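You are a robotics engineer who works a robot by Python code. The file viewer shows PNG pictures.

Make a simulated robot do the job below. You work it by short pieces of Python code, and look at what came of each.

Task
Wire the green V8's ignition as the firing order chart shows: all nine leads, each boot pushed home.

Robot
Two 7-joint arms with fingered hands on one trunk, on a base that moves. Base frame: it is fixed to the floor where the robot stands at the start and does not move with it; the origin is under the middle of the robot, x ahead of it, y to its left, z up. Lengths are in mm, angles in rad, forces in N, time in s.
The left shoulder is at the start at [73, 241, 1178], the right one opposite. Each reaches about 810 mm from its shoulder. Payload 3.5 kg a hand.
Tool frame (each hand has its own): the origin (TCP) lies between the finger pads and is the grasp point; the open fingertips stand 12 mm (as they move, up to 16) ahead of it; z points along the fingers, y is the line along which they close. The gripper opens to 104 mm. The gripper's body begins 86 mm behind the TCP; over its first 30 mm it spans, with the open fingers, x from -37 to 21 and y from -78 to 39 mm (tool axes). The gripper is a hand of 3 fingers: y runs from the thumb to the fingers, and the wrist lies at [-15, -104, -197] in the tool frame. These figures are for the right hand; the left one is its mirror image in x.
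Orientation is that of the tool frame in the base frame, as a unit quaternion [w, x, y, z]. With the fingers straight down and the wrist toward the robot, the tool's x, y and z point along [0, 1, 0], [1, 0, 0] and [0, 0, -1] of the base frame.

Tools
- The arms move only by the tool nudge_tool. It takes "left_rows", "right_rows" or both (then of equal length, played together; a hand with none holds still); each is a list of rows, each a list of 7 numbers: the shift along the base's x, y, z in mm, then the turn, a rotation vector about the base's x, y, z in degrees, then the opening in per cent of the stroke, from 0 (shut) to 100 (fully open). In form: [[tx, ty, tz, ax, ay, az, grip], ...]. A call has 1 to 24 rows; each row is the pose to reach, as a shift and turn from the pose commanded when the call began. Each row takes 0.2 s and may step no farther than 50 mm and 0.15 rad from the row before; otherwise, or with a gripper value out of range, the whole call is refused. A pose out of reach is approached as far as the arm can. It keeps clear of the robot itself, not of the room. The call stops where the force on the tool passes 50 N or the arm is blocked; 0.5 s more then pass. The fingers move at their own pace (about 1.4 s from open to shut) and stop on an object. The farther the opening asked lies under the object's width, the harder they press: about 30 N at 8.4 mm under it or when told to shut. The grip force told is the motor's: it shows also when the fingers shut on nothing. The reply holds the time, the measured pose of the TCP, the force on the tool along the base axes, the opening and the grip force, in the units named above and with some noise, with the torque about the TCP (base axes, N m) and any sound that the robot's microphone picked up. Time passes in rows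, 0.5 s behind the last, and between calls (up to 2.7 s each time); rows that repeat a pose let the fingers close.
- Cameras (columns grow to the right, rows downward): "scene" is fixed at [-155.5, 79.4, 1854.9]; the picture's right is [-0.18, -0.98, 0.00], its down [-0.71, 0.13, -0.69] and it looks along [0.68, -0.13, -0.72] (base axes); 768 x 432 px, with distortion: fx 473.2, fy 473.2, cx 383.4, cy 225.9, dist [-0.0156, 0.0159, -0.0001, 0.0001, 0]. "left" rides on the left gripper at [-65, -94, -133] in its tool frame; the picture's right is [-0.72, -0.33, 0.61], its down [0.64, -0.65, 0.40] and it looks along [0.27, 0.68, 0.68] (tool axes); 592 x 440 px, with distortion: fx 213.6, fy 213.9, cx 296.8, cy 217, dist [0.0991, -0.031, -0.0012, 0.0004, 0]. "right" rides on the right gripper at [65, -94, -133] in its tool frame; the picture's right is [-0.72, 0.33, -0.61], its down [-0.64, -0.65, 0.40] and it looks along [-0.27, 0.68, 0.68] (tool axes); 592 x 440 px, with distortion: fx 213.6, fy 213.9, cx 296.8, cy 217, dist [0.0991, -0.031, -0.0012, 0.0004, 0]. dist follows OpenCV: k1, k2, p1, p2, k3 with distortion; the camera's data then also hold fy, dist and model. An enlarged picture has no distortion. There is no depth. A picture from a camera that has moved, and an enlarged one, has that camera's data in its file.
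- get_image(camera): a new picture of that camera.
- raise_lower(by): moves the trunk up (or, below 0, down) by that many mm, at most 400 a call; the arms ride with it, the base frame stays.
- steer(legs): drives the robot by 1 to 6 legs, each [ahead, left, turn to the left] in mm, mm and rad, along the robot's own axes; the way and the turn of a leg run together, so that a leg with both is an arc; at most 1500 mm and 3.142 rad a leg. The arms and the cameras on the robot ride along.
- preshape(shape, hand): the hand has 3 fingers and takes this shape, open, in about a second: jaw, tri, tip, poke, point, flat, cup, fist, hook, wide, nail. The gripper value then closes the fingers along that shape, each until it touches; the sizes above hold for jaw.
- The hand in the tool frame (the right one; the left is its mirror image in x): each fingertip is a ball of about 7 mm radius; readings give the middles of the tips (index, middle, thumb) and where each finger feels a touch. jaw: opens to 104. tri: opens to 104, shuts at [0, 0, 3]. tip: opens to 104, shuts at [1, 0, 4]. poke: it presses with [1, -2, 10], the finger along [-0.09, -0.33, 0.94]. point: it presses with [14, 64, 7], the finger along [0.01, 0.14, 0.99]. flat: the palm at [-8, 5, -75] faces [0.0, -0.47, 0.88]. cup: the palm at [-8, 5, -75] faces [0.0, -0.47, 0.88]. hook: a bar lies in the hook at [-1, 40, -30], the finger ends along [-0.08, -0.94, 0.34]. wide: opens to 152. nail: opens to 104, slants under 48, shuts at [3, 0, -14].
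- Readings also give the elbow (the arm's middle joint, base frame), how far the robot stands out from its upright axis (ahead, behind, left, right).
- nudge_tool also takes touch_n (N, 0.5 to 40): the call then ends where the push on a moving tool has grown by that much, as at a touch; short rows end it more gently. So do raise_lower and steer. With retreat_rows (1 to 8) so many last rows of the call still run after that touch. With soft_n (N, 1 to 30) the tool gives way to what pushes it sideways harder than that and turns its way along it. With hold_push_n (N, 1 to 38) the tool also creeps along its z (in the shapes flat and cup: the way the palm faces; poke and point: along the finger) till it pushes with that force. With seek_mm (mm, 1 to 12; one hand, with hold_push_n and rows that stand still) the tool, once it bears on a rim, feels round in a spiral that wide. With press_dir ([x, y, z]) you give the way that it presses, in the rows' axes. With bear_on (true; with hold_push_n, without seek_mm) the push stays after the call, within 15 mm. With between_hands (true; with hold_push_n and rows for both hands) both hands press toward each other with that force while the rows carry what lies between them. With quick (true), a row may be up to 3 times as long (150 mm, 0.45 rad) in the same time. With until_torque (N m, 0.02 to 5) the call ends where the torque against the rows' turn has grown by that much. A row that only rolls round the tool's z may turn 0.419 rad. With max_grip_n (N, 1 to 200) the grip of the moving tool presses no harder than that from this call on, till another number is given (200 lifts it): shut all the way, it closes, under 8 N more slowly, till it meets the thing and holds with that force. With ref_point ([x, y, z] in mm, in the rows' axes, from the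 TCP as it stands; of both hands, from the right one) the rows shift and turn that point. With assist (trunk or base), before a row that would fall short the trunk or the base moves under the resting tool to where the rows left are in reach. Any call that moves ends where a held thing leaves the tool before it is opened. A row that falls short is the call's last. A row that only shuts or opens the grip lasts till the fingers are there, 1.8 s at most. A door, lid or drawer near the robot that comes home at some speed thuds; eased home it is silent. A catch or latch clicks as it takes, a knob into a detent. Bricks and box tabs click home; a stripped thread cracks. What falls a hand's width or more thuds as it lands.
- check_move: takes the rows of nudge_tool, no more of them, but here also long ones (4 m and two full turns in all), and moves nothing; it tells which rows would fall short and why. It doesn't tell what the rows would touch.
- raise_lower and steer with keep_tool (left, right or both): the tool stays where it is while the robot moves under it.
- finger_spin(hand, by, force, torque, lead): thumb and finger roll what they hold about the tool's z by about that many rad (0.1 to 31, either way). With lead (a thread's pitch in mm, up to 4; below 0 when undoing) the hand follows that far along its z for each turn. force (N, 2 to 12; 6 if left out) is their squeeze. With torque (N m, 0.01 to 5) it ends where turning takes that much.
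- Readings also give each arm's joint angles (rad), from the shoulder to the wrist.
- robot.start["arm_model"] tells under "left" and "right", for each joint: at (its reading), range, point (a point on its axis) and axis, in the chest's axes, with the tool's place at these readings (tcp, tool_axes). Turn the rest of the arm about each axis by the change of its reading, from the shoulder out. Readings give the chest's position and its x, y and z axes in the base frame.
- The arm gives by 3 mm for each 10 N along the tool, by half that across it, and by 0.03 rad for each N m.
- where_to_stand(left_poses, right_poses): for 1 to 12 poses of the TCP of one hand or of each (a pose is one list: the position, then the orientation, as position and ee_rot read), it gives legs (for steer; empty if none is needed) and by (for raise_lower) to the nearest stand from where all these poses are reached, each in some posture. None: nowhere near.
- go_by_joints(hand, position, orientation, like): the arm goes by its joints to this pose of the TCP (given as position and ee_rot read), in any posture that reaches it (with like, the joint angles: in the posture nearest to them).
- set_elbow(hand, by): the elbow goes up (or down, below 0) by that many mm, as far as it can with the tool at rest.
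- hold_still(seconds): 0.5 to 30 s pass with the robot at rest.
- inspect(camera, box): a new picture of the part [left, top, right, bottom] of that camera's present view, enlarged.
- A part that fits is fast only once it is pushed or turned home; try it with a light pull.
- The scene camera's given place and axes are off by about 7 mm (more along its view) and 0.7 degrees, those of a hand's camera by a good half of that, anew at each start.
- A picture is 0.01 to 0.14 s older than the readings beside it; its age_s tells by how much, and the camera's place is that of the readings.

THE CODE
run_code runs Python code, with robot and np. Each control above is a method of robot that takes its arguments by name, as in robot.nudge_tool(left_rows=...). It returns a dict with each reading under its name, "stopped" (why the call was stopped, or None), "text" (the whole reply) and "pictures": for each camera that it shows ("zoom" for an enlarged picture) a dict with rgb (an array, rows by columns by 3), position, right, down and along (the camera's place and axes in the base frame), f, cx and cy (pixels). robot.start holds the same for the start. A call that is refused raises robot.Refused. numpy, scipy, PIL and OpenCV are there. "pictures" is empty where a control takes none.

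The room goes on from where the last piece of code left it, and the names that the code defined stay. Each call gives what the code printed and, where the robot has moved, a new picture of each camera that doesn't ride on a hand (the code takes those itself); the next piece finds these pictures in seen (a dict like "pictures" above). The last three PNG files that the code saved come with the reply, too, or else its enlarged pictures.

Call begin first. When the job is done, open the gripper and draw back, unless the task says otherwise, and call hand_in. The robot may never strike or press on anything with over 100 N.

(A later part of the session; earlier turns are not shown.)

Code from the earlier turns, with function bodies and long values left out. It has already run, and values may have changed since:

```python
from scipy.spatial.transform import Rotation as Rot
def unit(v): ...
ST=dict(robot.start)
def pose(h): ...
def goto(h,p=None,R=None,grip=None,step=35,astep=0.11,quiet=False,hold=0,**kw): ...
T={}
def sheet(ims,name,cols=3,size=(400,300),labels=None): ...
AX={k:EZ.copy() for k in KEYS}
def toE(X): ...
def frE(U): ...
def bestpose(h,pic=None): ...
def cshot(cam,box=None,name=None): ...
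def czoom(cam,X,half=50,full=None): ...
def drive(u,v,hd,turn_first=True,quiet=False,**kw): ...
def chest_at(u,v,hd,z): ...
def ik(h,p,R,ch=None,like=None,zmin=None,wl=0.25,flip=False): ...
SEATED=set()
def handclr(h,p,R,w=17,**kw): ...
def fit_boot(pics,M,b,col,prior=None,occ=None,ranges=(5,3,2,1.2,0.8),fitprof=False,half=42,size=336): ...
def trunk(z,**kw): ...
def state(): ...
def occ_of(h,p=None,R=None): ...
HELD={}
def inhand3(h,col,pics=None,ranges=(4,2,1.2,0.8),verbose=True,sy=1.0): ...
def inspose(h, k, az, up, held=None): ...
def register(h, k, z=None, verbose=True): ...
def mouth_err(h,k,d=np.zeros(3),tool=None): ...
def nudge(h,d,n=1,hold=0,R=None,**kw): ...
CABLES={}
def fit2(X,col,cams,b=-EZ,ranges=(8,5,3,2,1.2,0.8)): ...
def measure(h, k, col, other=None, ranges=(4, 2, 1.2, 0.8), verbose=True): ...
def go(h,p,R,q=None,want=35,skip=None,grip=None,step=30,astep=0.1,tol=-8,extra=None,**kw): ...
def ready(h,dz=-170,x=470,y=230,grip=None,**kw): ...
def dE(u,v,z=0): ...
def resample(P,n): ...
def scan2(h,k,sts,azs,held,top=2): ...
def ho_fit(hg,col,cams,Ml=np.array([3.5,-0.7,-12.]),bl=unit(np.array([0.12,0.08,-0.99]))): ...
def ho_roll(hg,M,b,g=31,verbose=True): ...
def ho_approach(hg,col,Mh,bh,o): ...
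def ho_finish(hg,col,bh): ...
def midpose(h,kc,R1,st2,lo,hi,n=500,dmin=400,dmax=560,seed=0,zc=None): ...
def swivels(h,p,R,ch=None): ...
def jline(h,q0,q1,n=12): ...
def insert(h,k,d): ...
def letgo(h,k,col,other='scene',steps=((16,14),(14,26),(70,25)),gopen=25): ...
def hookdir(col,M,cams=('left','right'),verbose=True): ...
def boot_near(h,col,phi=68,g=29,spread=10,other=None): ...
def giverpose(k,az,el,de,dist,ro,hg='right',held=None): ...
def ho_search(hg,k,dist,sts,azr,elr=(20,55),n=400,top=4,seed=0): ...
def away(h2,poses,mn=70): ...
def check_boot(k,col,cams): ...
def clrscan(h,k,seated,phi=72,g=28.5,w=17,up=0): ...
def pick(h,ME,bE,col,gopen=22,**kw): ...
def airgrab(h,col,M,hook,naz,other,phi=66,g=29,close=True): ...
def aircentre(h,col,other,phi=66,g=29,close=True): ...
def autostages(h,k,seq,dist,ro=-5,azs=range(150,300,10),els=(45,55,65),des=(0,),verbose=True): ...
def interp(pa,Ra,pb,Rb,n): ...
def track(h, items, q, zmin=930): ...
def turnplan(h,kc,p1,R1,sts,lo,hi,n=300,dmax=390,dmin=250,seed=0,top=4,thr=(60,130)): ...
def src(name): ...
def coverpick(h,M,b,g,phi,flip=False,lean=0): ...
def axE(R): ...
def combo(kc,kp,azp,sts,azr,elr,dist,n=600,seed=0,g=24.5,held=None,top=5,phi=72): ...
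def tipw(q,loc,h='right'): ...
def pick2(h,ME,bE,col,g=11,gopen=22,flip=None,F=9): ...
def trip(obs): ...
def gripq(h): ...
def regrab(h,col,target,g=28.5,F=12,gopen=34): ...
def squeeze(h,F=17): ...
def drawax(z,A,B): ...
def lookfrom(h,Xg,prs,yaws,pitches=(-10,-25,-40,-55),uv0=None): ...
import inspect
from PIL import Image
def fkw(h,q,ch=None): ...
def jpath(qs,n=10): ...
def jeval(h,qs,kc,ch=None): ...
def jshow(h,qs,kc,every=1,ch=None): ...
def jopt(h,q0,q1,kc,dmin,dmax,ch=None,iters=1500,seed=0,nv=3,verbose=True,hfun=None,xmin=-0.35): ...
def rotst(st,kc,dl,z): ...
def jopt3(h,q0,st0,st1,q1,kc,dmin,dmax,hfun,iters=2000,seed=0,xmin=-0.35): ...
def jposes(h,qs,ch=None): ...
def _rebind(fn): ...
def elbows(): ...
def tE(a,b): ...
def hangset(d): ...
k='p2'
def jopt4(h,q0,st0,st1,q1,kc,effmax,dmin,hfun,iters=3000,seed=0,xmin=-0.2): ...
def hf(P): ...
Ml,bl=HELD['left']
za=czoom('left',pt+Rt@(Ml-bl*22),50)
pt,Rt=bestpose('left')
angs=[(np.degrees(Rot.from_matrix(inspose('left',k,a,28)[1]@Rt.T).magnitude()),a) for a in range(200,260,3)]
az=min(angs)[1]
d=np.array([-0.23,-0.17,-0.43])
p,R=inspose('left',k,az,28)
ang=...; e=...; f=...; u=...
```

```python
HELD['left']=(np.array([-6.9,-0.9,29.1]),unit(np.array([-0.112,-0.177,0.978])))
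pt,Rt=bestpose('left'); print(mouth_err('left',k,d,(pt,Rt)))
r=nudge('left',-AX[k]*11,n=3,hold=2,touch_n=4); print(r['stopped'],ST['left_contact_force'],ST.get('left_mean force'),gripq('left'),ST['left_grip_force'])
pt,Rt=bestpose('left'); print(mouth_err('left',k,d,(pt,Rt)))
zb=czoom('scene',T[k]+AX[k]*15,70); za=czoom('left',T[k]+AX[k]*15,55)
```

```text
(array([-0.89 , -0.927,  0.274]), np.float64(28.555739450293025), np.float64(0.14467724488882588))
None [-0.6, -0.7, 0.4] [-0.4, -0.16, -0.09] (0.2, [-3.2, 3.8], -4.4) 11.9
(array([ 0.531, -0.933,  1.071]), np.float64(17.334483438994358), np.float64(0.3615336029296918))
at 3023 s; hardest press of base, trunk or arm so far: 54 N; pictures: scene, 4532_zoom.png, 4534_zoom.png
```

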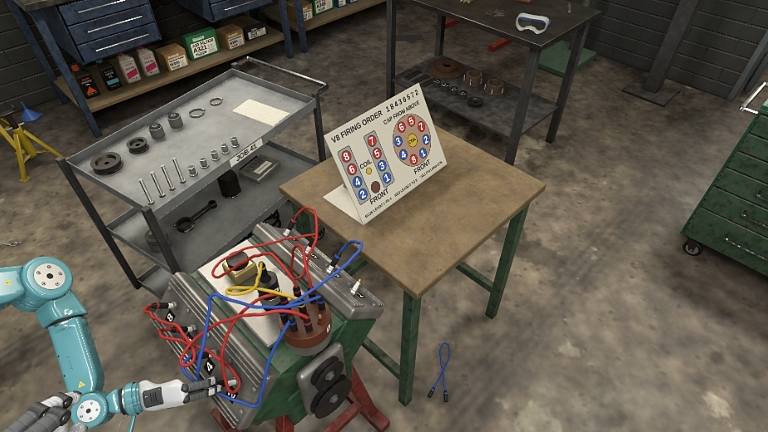

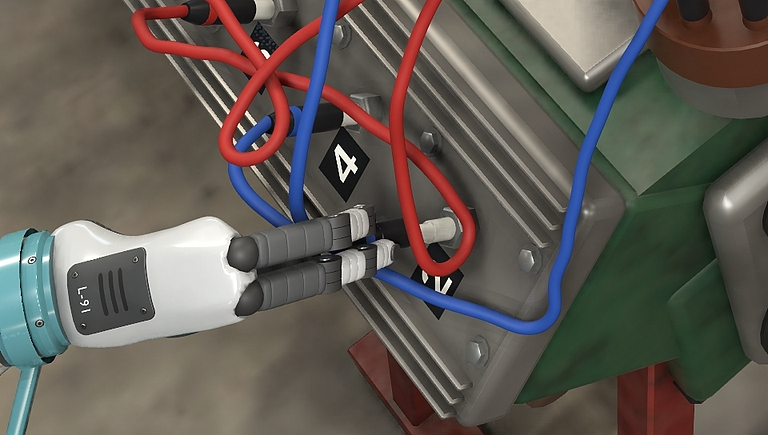

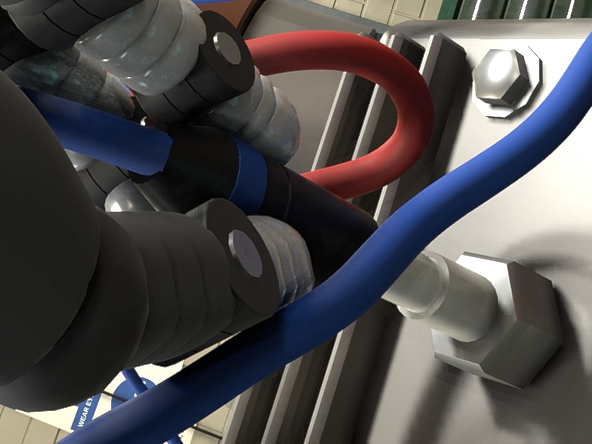

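```python
snap,up,F0=insert('left',k,d)
print(snap,up,F0)
```

```text
up 12.6 lat [-0.3 -0.9  0.6] Fax 0.2 Flat [-0.2 -0.6  0.4] w 0.2  []
  up 11.4 lat [-1.2 -1.1  0.2] Fax 3.6 Flat [-0.7  0.1 -0.5] w 0.2  []
  up 8.3 lat [-0.7 -0.3 -0.2] Fax 5.8 Flat [-1.1  1.  -1.4] w 0.2  []
  up 6.1 lat [-1.   0.4 -0.9] Fax 5.9 Flat [-1.   1.3 -1.6] w 0.2  []
  grip 0.2 19.0 [[-8.2, 10.9, 6.2], [3.7, 5.8, -1.9], [-4.0, -4.2, 4.1]]
  up 4.6 lat [-1.7  0.1 -1.1] Fax 13.2 Flat [-0.8  1.8 -1.9] w 0.2  []
  up 3.5 lat [-1.9  0.5 -1.4] Fax 16.8 Flat [ 0.   1.8 -1.5] w 0.2  []
  HEARD snap
  up -0.8 lat [-1.6  0.7 -1.5] Fax 16.6 Flat [-1.6  1.9 -2.4] w 0.2  [('heard', 'snap')]
   [[-7.6, 10.5, 6.4], [3.4, 6.7, -3.8], [-4.2, -5.2, 4.0]] 19.2
snap True
t 3034 stance [ 135.  788. -120.] chest z 1253.8
  L E [ 50.8 218.2 853.3] F [-4.0, -0.6, -0.1] w 0.2 gf 19.2 q [ 0.93  0.66 -1.83  1.63 -0.81 -1.36  1.58]
  R E [-156.3  391.4 1326.6] F [-1.1, -0.6, -0.5] w 30.4 gf 0.1 q [ 1.66  0.98 -1.35  2.02  0.49  0.05  1.23]
True 6.078643328775934 [-0.84  0.02  0.05]
at 3034 s; hardest press of base, trunk or arm so far: 54 N; pictures: scene, a.png
```

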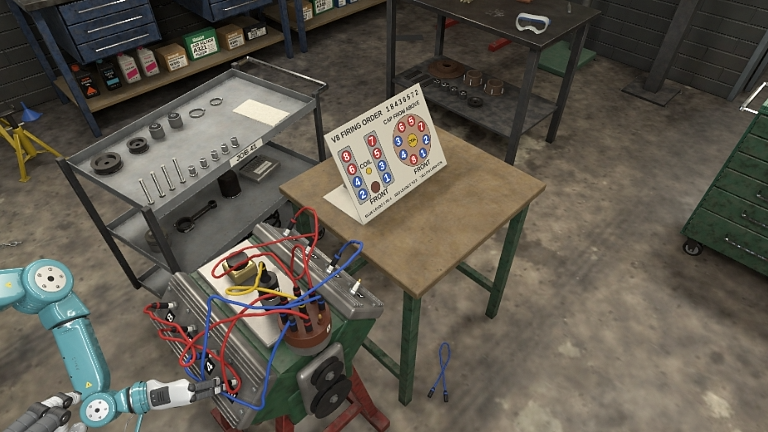

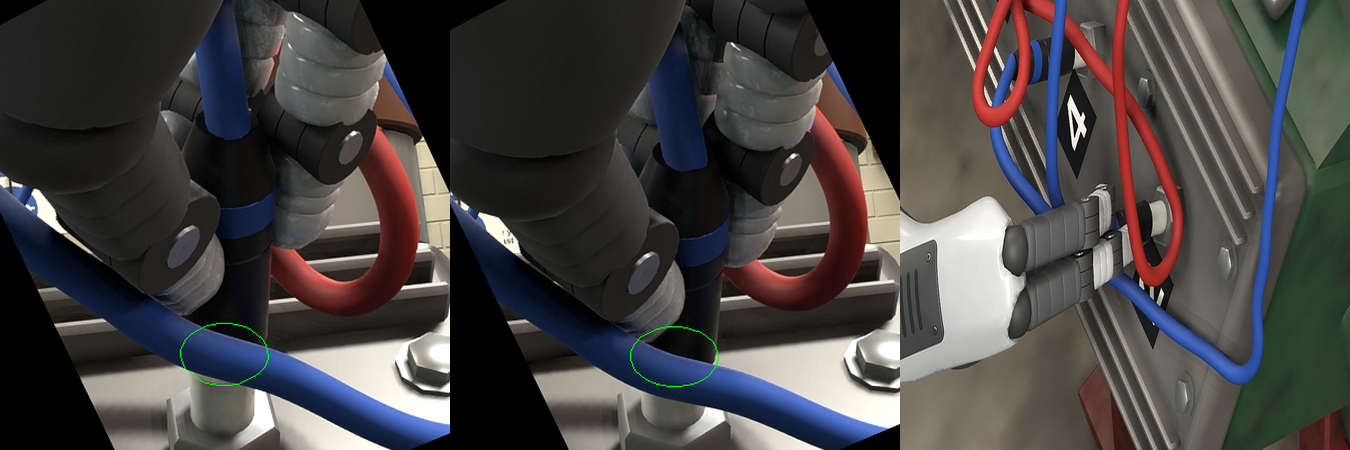

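```python
letgo('left',k,'blue','scene',gopen=28)
print(SEATED); state()
pl=robot.get_image(camera='left')['pictures']['left']; Image.fromarray(pl['rgb']).resize((1184,880)).save('a.png')
zs=cshot('scene',[150,270,370,432]); Image.fromarray(zs['rgb']).save('b.png')
```

```text
standing: up -0.1 tilt [ 1.6  1.4 -0.2] edges 63 72
  way out [[39.0, 70.0], [55.0, 85.0], [77.0, 107.0]]
  ['hardest press of base, trunk or arm so far: 54 N', 'stops so far: 1'] [0.0, -2.6, 1.3]   ['hardest press of base, trunk or arm so far: 54 N', 'stops so far: 1'] [9.0, -16.2, 3.5]   HEARD pop
t=3038.8 stop=stopped in row 5 (left hand): the force on the tool passed its limit at 52 N (the readings are from after the stop); the commanded pose is now the measured one
  L p=[386.5, 400.0, 853.5] F=[-0.6, -2.1, 0.6] w=27.5 gf=0.0 q=[0.83, 0.65, -1.82, 1.79, -0.84, -1.55, 1.46]
  * left_touch: [None, None, [-3.3, -18.1, 5.0]]
  * left joints allow a turn about the tool's z of: [4.712, -2.443]
  * heard: pop
  * hardest press of base, trunk or arm so far: 54 N
  * stops so far: 2, the hardest at 52 N
  * stopped in row 5 (left hand): the force on the tool passed its limit at 52 N (the readings are from after the stop); the commanded pose is now the measured one
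  ['heard: pop', 'hardest press of base, trunk or arm so far: 54 N', 'stops so far: 2, the hardest at 52 N', 'stopped in row 5 (left hand): the force on the tool passed its limit at 52 N (the readings are from after the stop); the commanded pose is now the measured one'] [-0.6, -2.1, 0.6] 
{'p7', 'c8', 'p4', 'c5', 'p2', 'c3', 'coil', 'p5', 'c7', 'c2', 'p8', 'p6', 'cc', 'c4', 'p3', 'c6'}
t 3039 stance [ 135.  789. -120.] chest z 1252.7
  L E [ 64.7 276.3 853.5] F [-0.6, -2.1, 0.6] w 27.5 gf 0.0 q [ 0.83  0.65 -1.82  1.79 -0.84 -1.55  1.46]
  R E [-155.7  389.6 1324.5] F [0.0, -0.6, 0.1] w 30.4 gf 0.1 q [ 1.66  0.98 -1.35  2.02  0.49  0.05  1.23]
at 3040 s; hardest force stop 52 N; hardest press of base, trunk or arm so far: 54 N; pictures: scene, a.png, b.png
```

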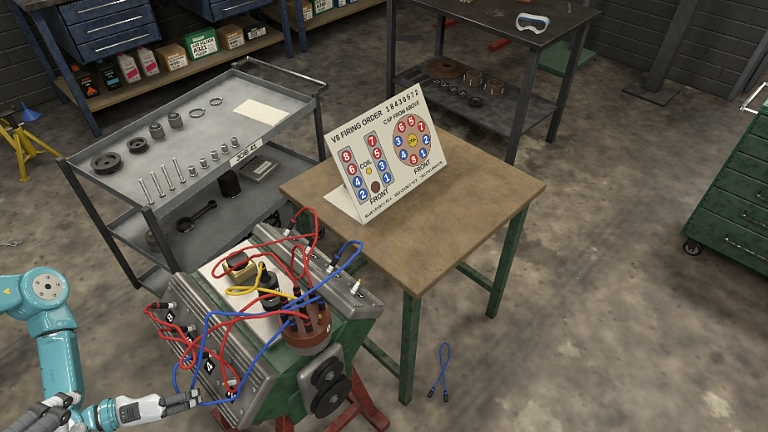

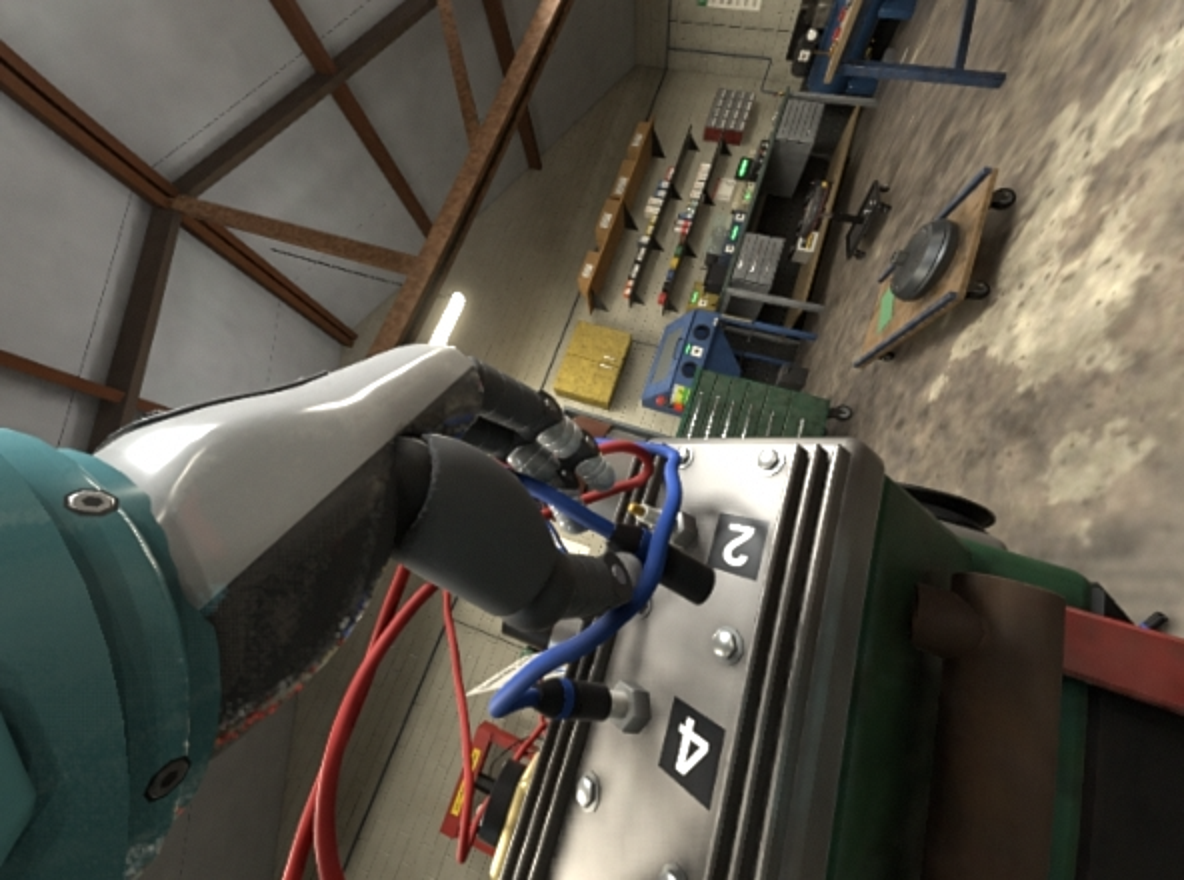

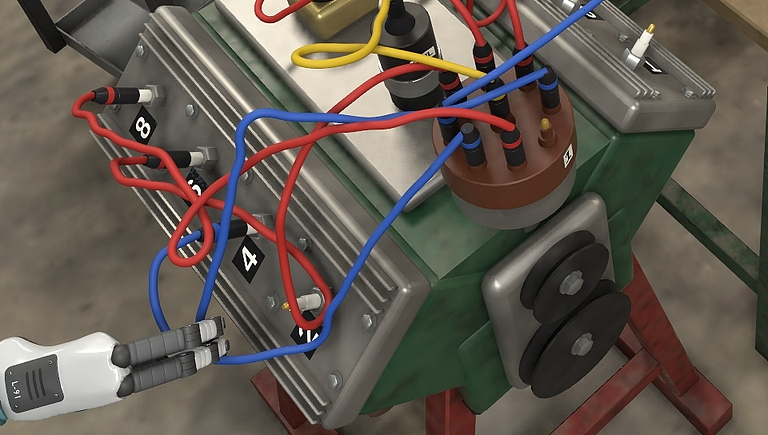

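```python
SEATED.discard('p2')
pt,Rt=bestpose('left')
za=czoom('left',pt+Rt@[0,-10,20],80)
print(ST['left_touch'],ST['left_fingertips'],axE(Rt))
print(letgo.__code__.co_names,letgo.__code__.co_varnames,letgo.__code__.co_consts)
pr=robot.get_image(camera='right')['pictures']['right']; Image.fromarray(pr['rgb']).resize((1184,880)).save('a.png')
zb=czoom('scene',pt,64); Image.fromarray(zb['rgb']).save('b.png');Image.fromarray(za['rgb']).save('c.png')
```

```text
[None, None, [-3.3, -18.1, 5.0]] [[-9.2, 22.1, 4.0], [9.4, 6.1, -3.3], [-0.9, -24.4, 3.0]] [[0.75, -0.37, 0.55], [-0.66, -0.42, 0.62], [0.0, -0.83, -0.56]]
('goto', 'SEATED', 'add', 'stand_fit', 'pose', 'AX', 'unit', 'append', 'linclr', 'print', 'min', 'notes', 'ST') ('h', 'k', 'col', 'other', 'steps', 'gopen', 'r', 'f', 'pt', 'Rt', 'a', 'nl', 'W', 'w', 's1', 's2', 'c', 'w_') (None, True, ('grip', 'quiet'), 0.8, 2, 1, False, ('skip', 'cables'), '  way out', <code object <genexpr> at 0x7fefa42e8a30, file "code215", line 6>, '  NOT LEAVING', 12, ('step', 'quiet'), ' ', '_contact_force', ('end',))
at 3040 s; hardest press of base, trunk or arm so far: 54 N; pictures: a.png, b.png, c.png
```

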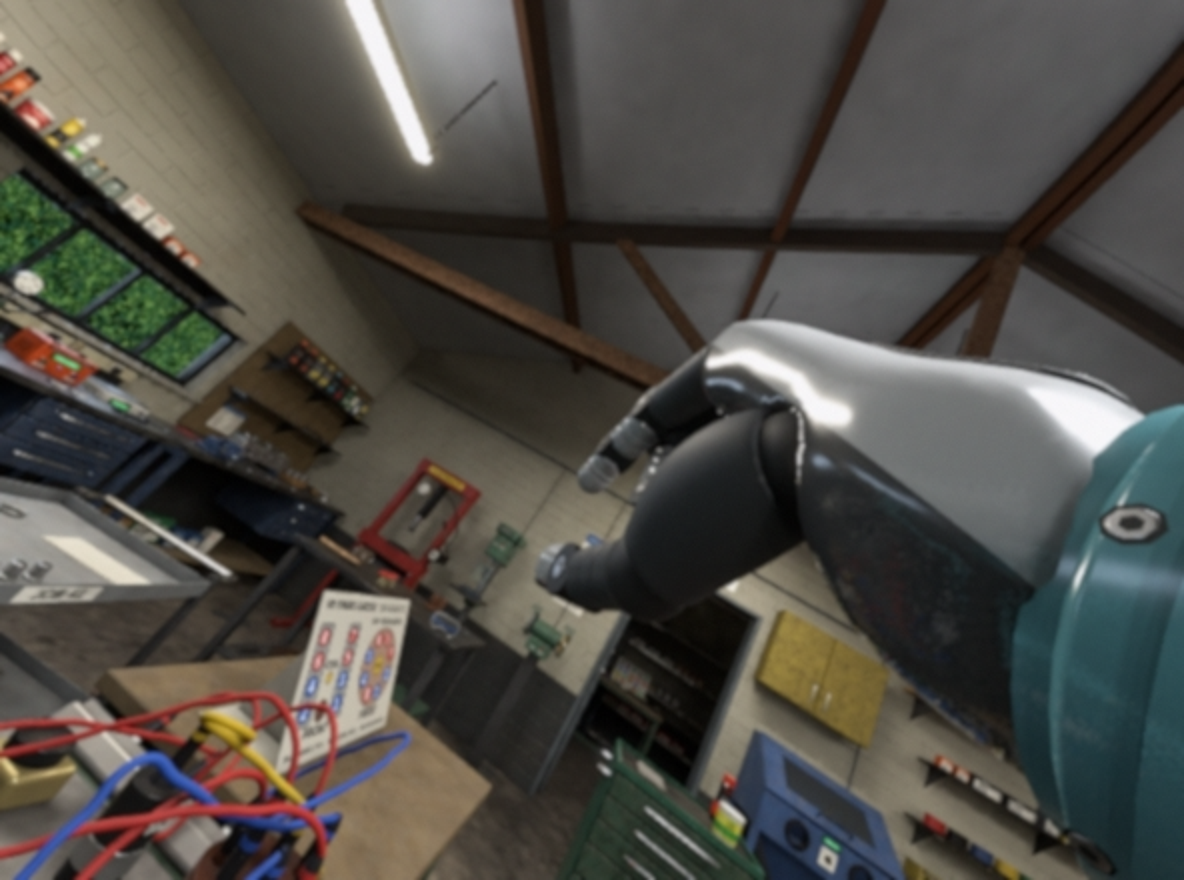

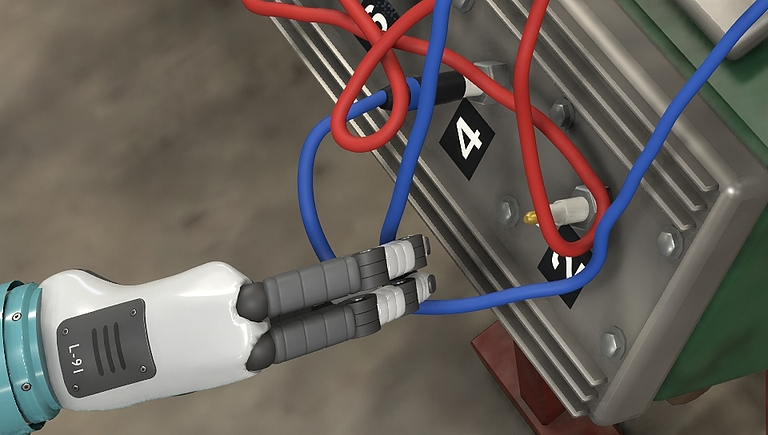

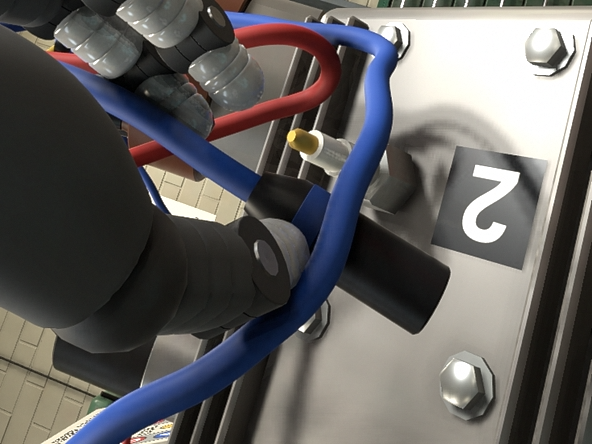

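```python
pt,Rt=pose('left')
goto('left',pt,Rt,grip=48,hold=4,quiet=True)
print(ST['left_touch'],ST['left_fingertips'],ST['left_contact_force'])
pt,Rt=bestpose('left'); za=czoom('left',pt+Rt@[0,-10,20],90)
```

```text
None [[-8.7, 31.8, 4.3], [9.3, 31.8, 4.1], [0.1, -33.9, 2.7]] [-0.2, -1.4, 1.1]
at 3042 s; hardest press of base, trunk or arm so far: 54 N; pictures: scene, 4573_zoom.png
```

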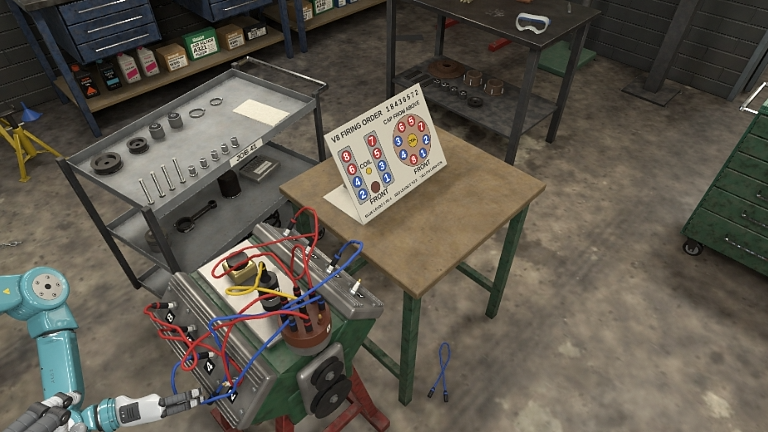

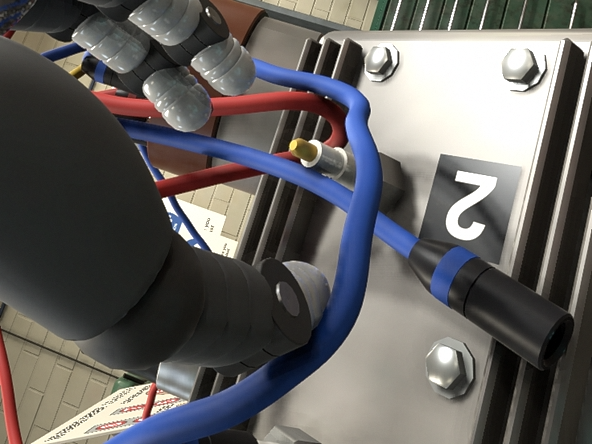

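```python
r=nudge('left',dE(0,70,25),n=6,touch_n=5); print(r['stopped'],ST['left_contact_force'],ST['left_touch'])
robot.hold_still(seconds=1.5)
pl=robot.get_image(camera='left')['pictures']['left']; Image.fromarray(pl['rgb']).resize((1184,880)).save('a.png')
zs=cshot('scene',[150,310,310,430]); Image.fromarray(zs['rgb']).save('b.png'); state()
```

```text
stopped in row 4 (left hand): the force on the tool changed by as much as was asked; the commanded pose now lies on the row's line, as far along as the tool got [2.8, -4.9, 2.4] None
t 3044 stance [ 135.  789. -120.] chest z 1252.9
  L E [ 67.  307.4 868.3] F [2.8, -4.9, 2.4] w 50.5 gf 0.2 q [ 0.82  0.65 -1.84  1.89 -0.86 -1.64  1.39]
  R E [-156.4  392.1 1325.8] F [0.1, 1.0, -0.2] w 30.4 gf 0.0 q [ 1.66  0.98 -1.35  2.02  0.49  0.05  1.23]
at 3046 s; hardest press of base, trunk or arm so far: 54 N; pictures: scene, a.png, b.png
```

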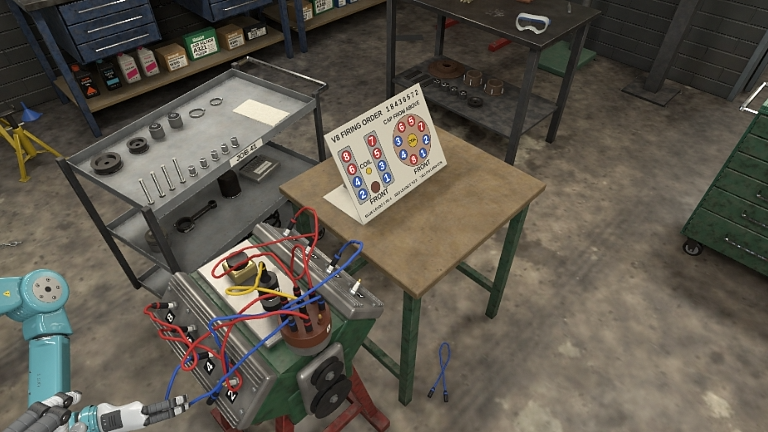

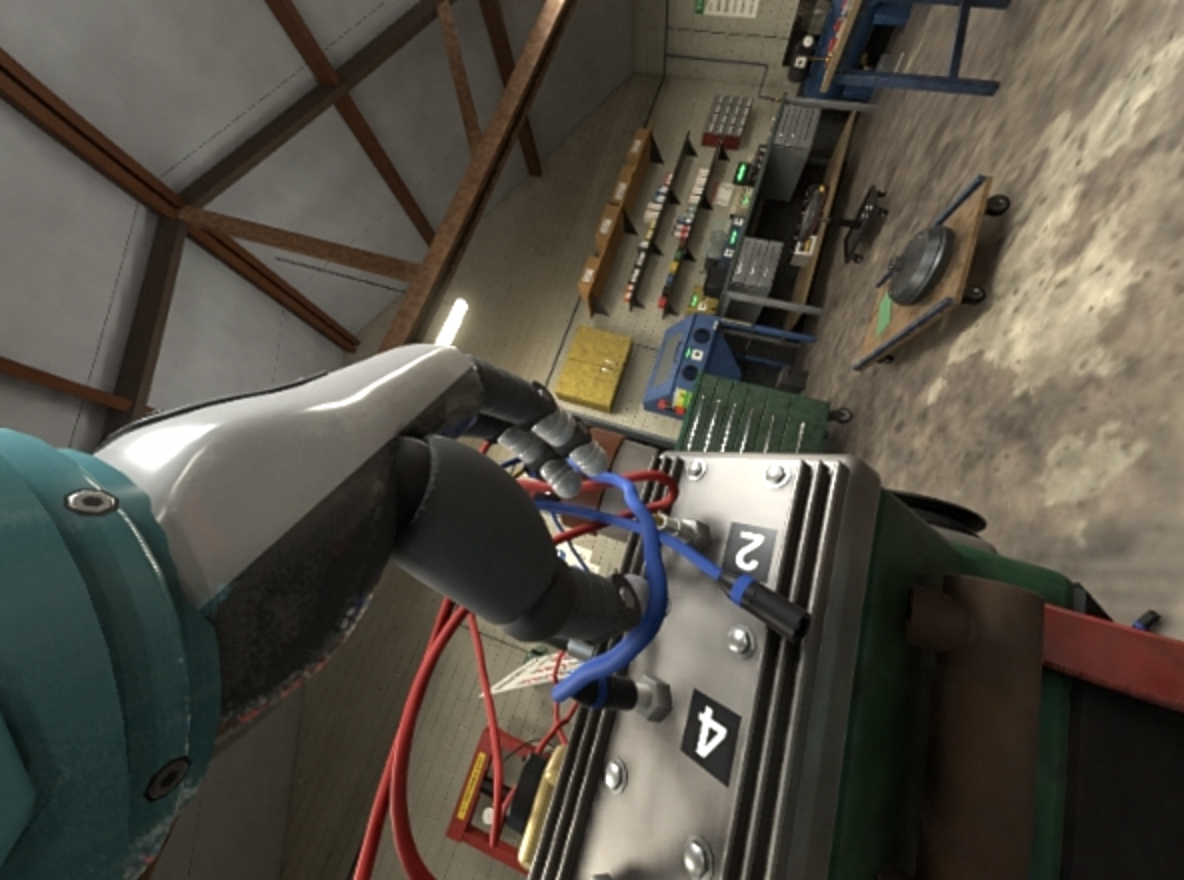

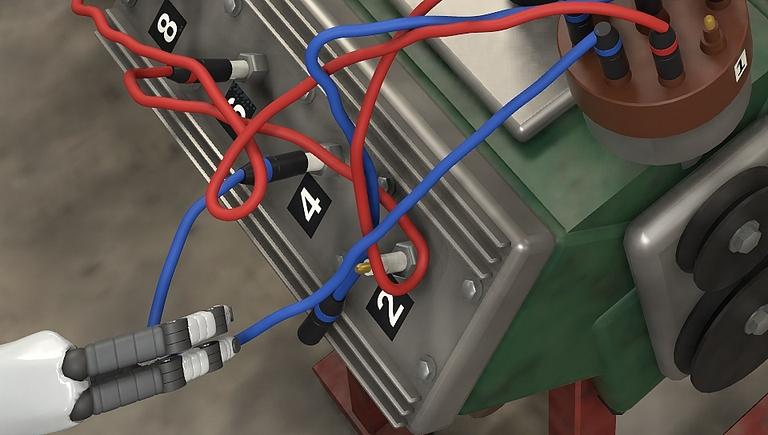

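```python
r=nudge('left',dE(0,-16,10),n=2); print(ST['left_contact_force'])
r=nudge('left',dE(-10,-4,75),n=6,touch_n=4); print(r['stopped'],ST['left_contact_force'],ST['left_touch'])
robot.hold_still(seconds=1.0)
pl=robot.get_image(camera='left')['pictures']['left']; Image.fromarray(pl['rgb']).resize((1184,880)).save('a.png')
zs=cshot('scene',[150,310,310,430]); Image.fromarray(zs['rgb']).save('b.png'); state()
```

```text
[0.2, -0.5, 1.2]
None [-0.5, 0.8, 0.4] None
t 3050 stance [ 135.  789. -120.] chest z 1252.7
  L E [ 55.8 292.3 950.9] F [-0.5, 0.8, 0.4] w 50.2 gf 0.1 q [ 0.94  0.73 -1.75  2.14 -0.73 -1.66  1.2 ]
  R E [-156.3  392.5 1326. ] F [0.2, -0.2, -0.8] w 30.4 gf 0.1 q [ 1.66  0.98 -1.35  2.02  0.49  0.05  1.23]
at 3051 s; hardest press of base, trunk or arm so far: 54 N; pictures: scene, a.png, b.png
```

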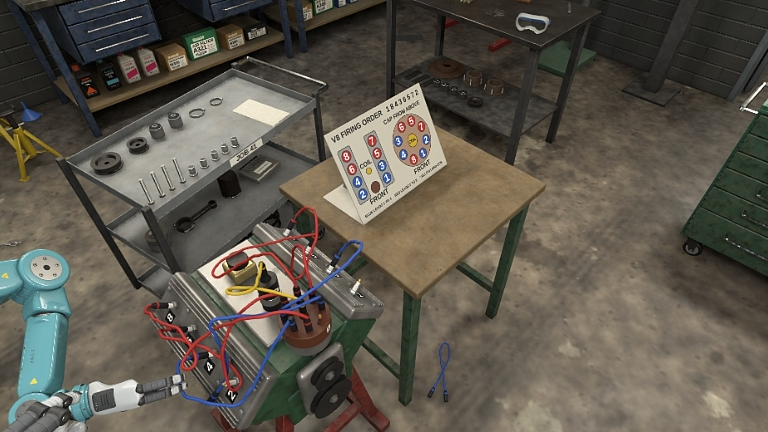

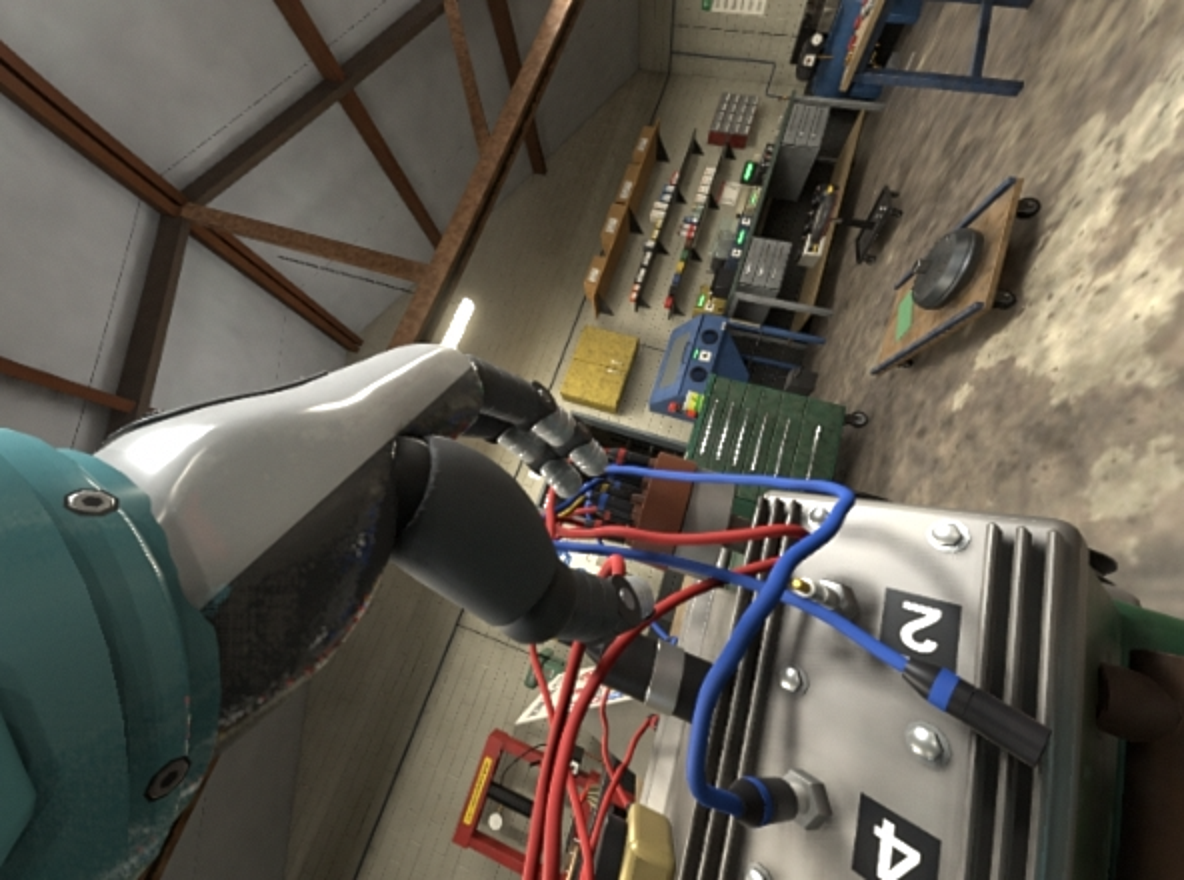

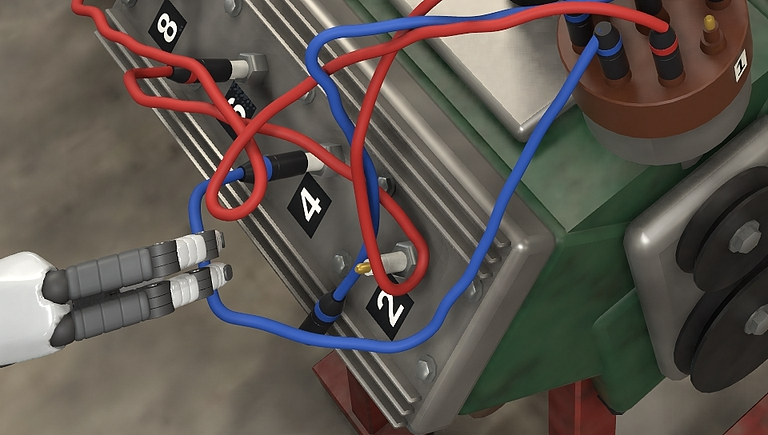

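```python
def tS(a,b): return trip([(pl,(a[0]/2,a[1]/2)),(zs,b)])
Xm=tS((1040,748),(308,340)); Xr=tS((942,688),(327,313)); print(toE(Xm),toE(Xr),unit(toE(Xm)-toE(Xr)))
print('lead4 apex',toE(tS((848,493),(410,342))),'bend',toE(tS((700,790),(200,195))),toE(tS((700,710),(218,305))))
f=fit2(Xm,'blue',('left','scene'),b=unit(Xm-Xr)); Mb,bb=f['M'],f['b']
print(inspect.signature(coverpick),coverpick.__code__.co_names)
```

```text
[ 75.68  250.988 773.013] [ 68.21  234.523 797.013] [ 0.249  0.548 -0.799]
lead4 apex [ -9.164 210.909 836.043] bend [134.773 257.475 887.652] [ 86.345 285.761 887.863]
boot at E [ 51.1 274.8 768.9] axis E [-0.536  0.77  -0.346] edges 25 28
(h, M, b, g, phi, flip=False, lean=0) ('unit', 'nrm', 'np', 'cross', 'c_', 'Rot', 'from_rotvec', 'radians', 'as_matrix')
at 3051 s; hardest press of base, trunk or arm so far: 54 N; pictures: 4587_zoom.png, 4589_zoom.png
```

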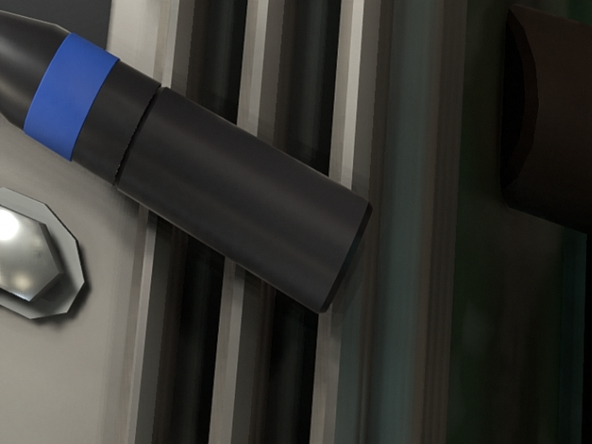

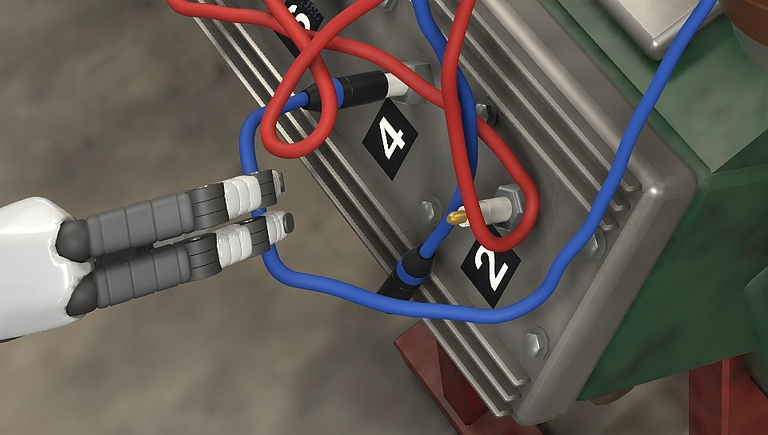

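```python
CABLES['4']=np.array([frE(x) for x in resample(np.array([(-16,40,997),(-14,87,965),(-18,140,925),(-20,200,880),(-9,232,860),(45,265,872),(86,286,888),(135,258,888),(140,240,874)],float),50)])
CABLES['2']=np.array([frE(x) for x in resample(np.array([(-16,-40,997),(10,20,1015),(70,110,990),(70,170,900),(62,215,825),(68,235,797)],float),40)])
r=nudge('left',dE(0,50,50),n=4,touch_n=4); print(r['stopped'])
ready('left',dz=-80,x=430,y=340)
nrm=dE(0,0.7071,0.7071); Mb=frE([75.7,251,773]); bb=unit(dE(0.25,0.6,-0.76)); bb=unit(bb-nrm*(bb@nrm))
def rpick(Mb,bb,g=11.5,lean=0):
    z=-nrm; x=bb; R=np.c_[x,np.cross(z,x),z]; return Mb-bb*g-R@[1,0,4],R
p,R=rpick(Mb,bb); print(axE(R))
for st in [(135,700,-110,1150),(200,680,-100,1150),(250,700,-110,1130),(150,660,-100,1100),(200,720,-115,1100),(300,680,-110,1150)]:
    ch=chest_at(*st); s=ik('right',p,R,ch=ch); s2=ik('right',p+nrm*90,R,ch=ch)
    print(st,None if s is None else (round(s['score'],2),round(s2['score'],2),s['q'].round(1),toE(s['elbow']).round(0)))
print(handclr('right',p,R,w=22))
```

```text
None
[[0.25, 0.68, -0.68], [0.97, -0.18, 0.18], [-0.0, -0.71, -0.71]]
(135, 700, -110, 1150) (np.float64(0.43), np.float64(0.39), array([ 0.7,  0.3, -1.2,  1.8,  0.4, -0.6, -0.6]), array([-239.,  581.,  898.]))
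(200, 680, -100, 1150) (np.float64(0.45), np.float64(0.12), array([ 0.5,  0.7, -1. ,  2.1,  0.4, -0.6, -0.6]), array([-237.,  584.,  914.]))
(250, 700, -110, 1130) (np.float64(0.45), np.float64(0.3), array([ 0.8,  0.7, -1.2,  1.9,  0.7, -0.5, -0.7]), array([-214.,  606.,  927.]))
Traceback (most recent call last):
  File "code521", line 11, in <module>
    print(st,None if s is None else (round(s['score'],2),round(s2['score'],2),s['q'].round(1),toE(s['elbow']).round(0)))
                                                               ~~^^^^^^^^^
TypeError: 'NoneType' object is not subscriptable
at 3060 s; hardest press of base, trunk or arm so far: 54 N; pictures: scene
```

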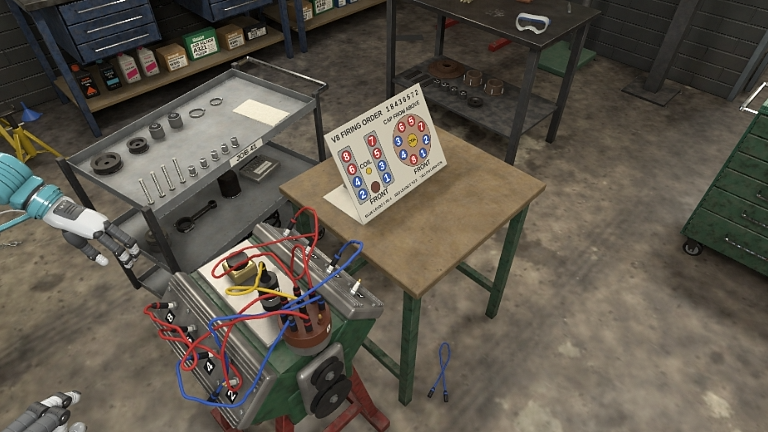

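```python
ready('left',dz=-20,x=430,y=340)
drive(135,710,-110,turn_first=False,quiet=True); trunk(1150)
s=ik('right',p+nrm*100,R,like=np.array([0.7,0.3,-1.2,1.8,0.4,-0.6,-0.6])); print(s['score'],s['q'])
go('right',p+nrm*100,R,q=s['q'],grip=24)
state(); elbows()
z1=czoom('right',Mb-bb*22,70)
pr=robot.get_image(camera='right')['pictures']['right']; Image.fromarray(pr['rgb']).resize((1184,880)).save('a.png'); Image.fromarray(z1['rgb']).save('b.png')
```

```text
* hardest press of base, trunk or arm so far 54 N
  * stops so far 2, the hardest at 52 N
0.30006536173566656 [ 0.704  0.399 -1.199  2.2    0.275 -0.92  -0.442]
t 3070 stance [ 135.  714. -110.] chest z 1152.1
  L E [ 308.9  187.6 1127.3] F [0.0, -0.1, 0.1] w 50.2 gf 0.0 q [ 1.03  1.76 -0.39  2.18  1.84 -0.98  0.14]
  R E [ 73.3 314.4 854.3] F [0.2, -0.2, -0.1] w 24.3 gf 0.1 q [ 1.26  0.45 -1.74  2.2   0.06 -0.83  0.26]
elbows [ 617.  465. 1196.] [-303.  519. 1009.]
at 3070 s; hardest press of base, trunk or arm so far: 54 N; pictures: scene, a.png, b.png
```

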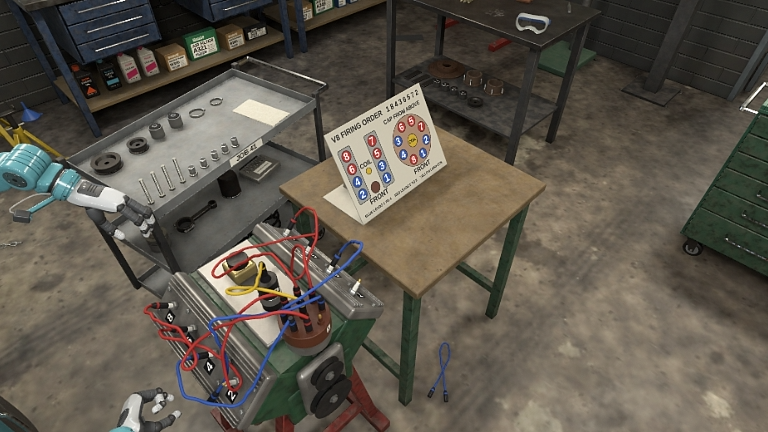

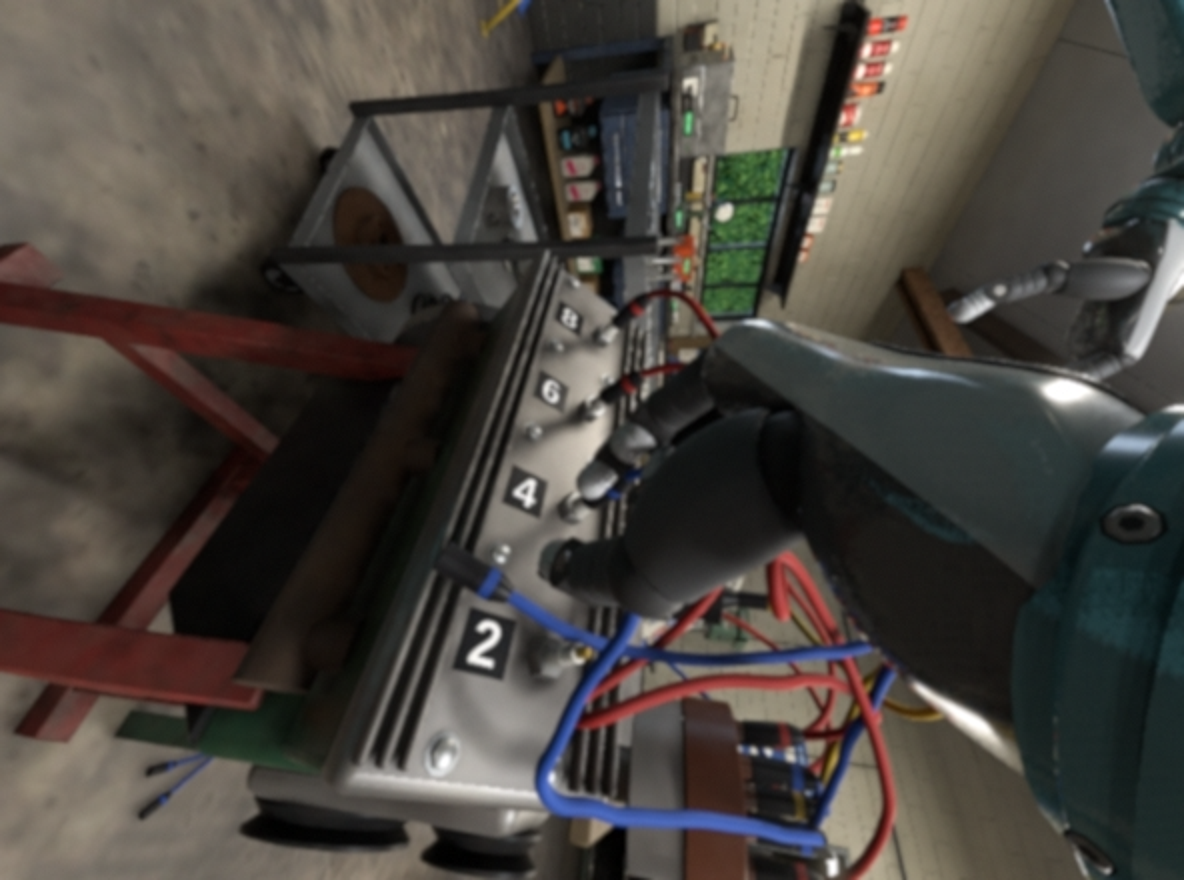

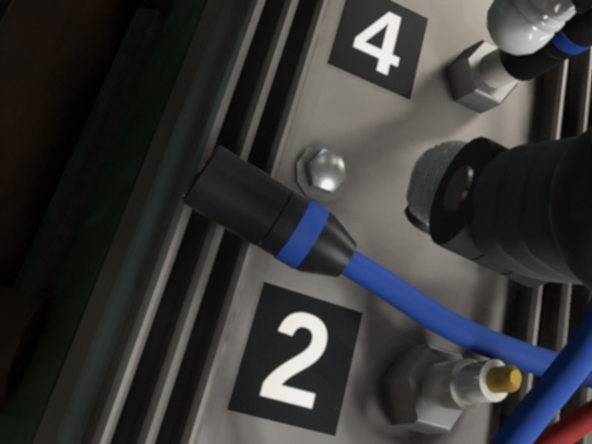

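```python
zl=f['pics'][0]
Xm=trip([(zl,(345,257)),(z1,(200,172))]); Xr=trip([(zl,(70,97)),(z1,(303,234))]); print(toE(Xm),toE(Xr),np.linalg.norm(Xm-Xr),unit(toE(Xm)-toE(Xr)))
ff=fit_boot([zl,z1],Xm,unit(Xm-Xr),'blue',occ=occ_of('right'),ranges=(4,2,1.2,0.8)); print(toE(ff['M']),axE(np.c_[ff['b'],ff['b'],ff['b']])[0],ff['n'],ff['N'])
print('height over cover',(toE(ff['M'])-toE(T['p2']))@np.array([0,.7071,.7071]),ff['b']@nrm)
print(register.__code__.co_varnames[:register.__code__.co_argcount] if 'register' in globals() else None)
sheet(ff['ims']).save('a.png') if False else Image.fromarray(np.hstack([np.array(i) for i in ff['ims']])).save('a.png')
```

```text
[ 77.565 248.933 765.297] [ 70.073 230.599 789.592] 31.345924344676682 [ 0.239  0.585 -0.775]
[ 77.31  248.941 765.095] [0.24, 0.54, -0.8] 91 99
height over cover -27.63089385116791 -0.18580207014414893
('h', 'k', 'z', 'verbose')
at 3070 s; hardest press of base, trunk or arm so far: 54 N; pictures: a.png
```

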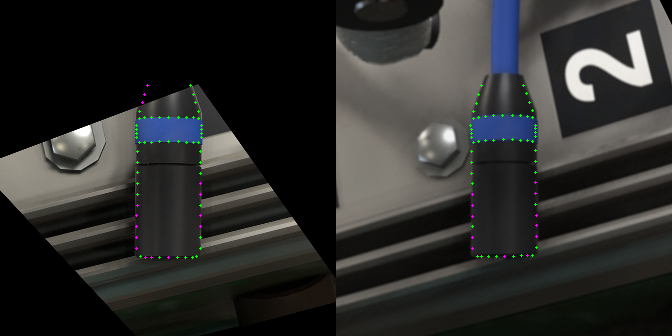

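```python
Mb,bb=ff['M'],ff['b']
zt=-unit(nrm-bb*(bb@nrm)); R=np.c_[bb,np.cross(zt,bb),zt]; p=Mb-bb*12.5-R@[1,0,4]
goto('right',p-zt*30,R,grip=22,step=15,quiet=True,hold=1)
z2=czoom('right',Mb-bb*22,55)
f2=fit_boot([zl,z1,z2],Mb,bb,'blue',occ=occ_of('right'),ranges=(2,1.2,0.8)); print(toE(f2['M']),f2['n'],f2['N'])
r=goto('right',p,R,step=6,quiet=True,hold=1,touch_n=3); print(r['stopped'],ST['right_contact_force'],ST['right_touch'])
pt,Rt=bestpose('right'); print(Rt.T@(Mb-pt))
z3=czoom('right',Mb-bb*15,55)
```

```text
[ 71.979 262.276 768.118] 7 12
None [-0.6, 0.0, 0.2] None
[14.439 -1.067  5.362]
at 3073 s; hardest press of base, trunk or arm so far: 54 N; pictures: scene, 4605_zoom.png, 4608_zoom.png
```

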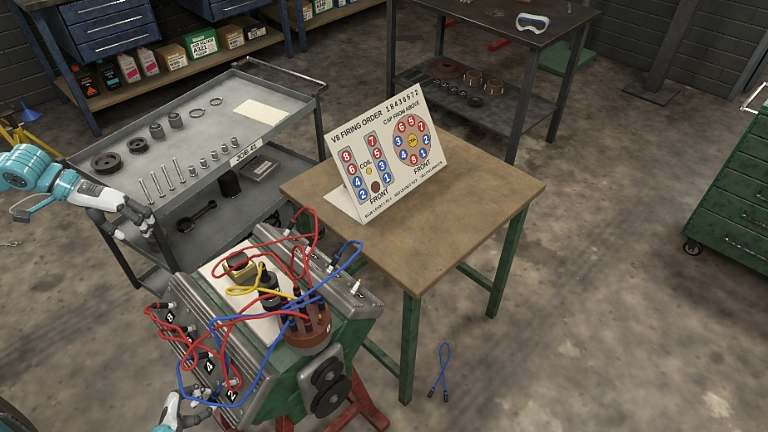

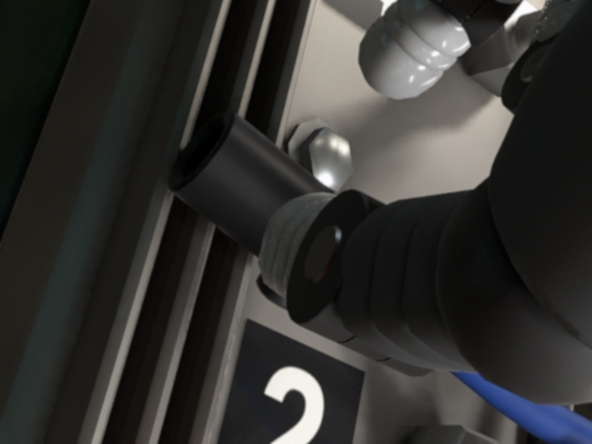

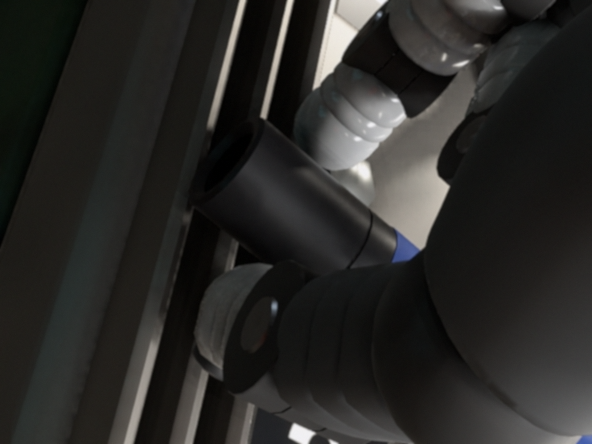

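```python
Xc=trip([(z3,(228,160)),(z1,(200,172)),(zl,(345,257))]); print(Rt.T@(Xc-pt))
nudge('right',Rt@[0,-0.5,1.8],n=1,touch_n=3)
pt_,Rt_=pose('right')
goto('right',pt_,Rt_,grip=0,hold=6,quiet=True,max_grip_n=5); print(ST['right_grip_width'],ST['right_touch'],ST['right_contact_force'])
nudge('right',[0,0,0],n=1,hold=2,max_grip_n=8.5); print(ST['right_grip_width'],ST['right_grip_force'],ST['right_touch'])
r=nudge('right',-zt*22,n=4,touch_n=4); print(r['stopped'],ST['right_grip_width'],ST['right_touch'],ST['right_contact_force'])
pt,Rt=bestpose('right'); z3=czoom('right',pt,55)
```

```text
[14.239 -1.155  3.309]
12.3 [[0.8, 6.4, 4.5], None, [0.0, -8.6, 2.2]] [0.3, 0.1, 0.1]
10.8 8.6 [[1.4, 6.4, 5.0], None, [-0.5, -8.7, 2.2]]
None 11.1 [[0.1, 5.6, 3.9], None, [0.3, -9.4, 2.3]] [-0.2, 0.2, -0.2]
at 3078 s; hardest press of base, trunk or arm so far: 54 N; pictures: scene, 4615_zoom.png
```

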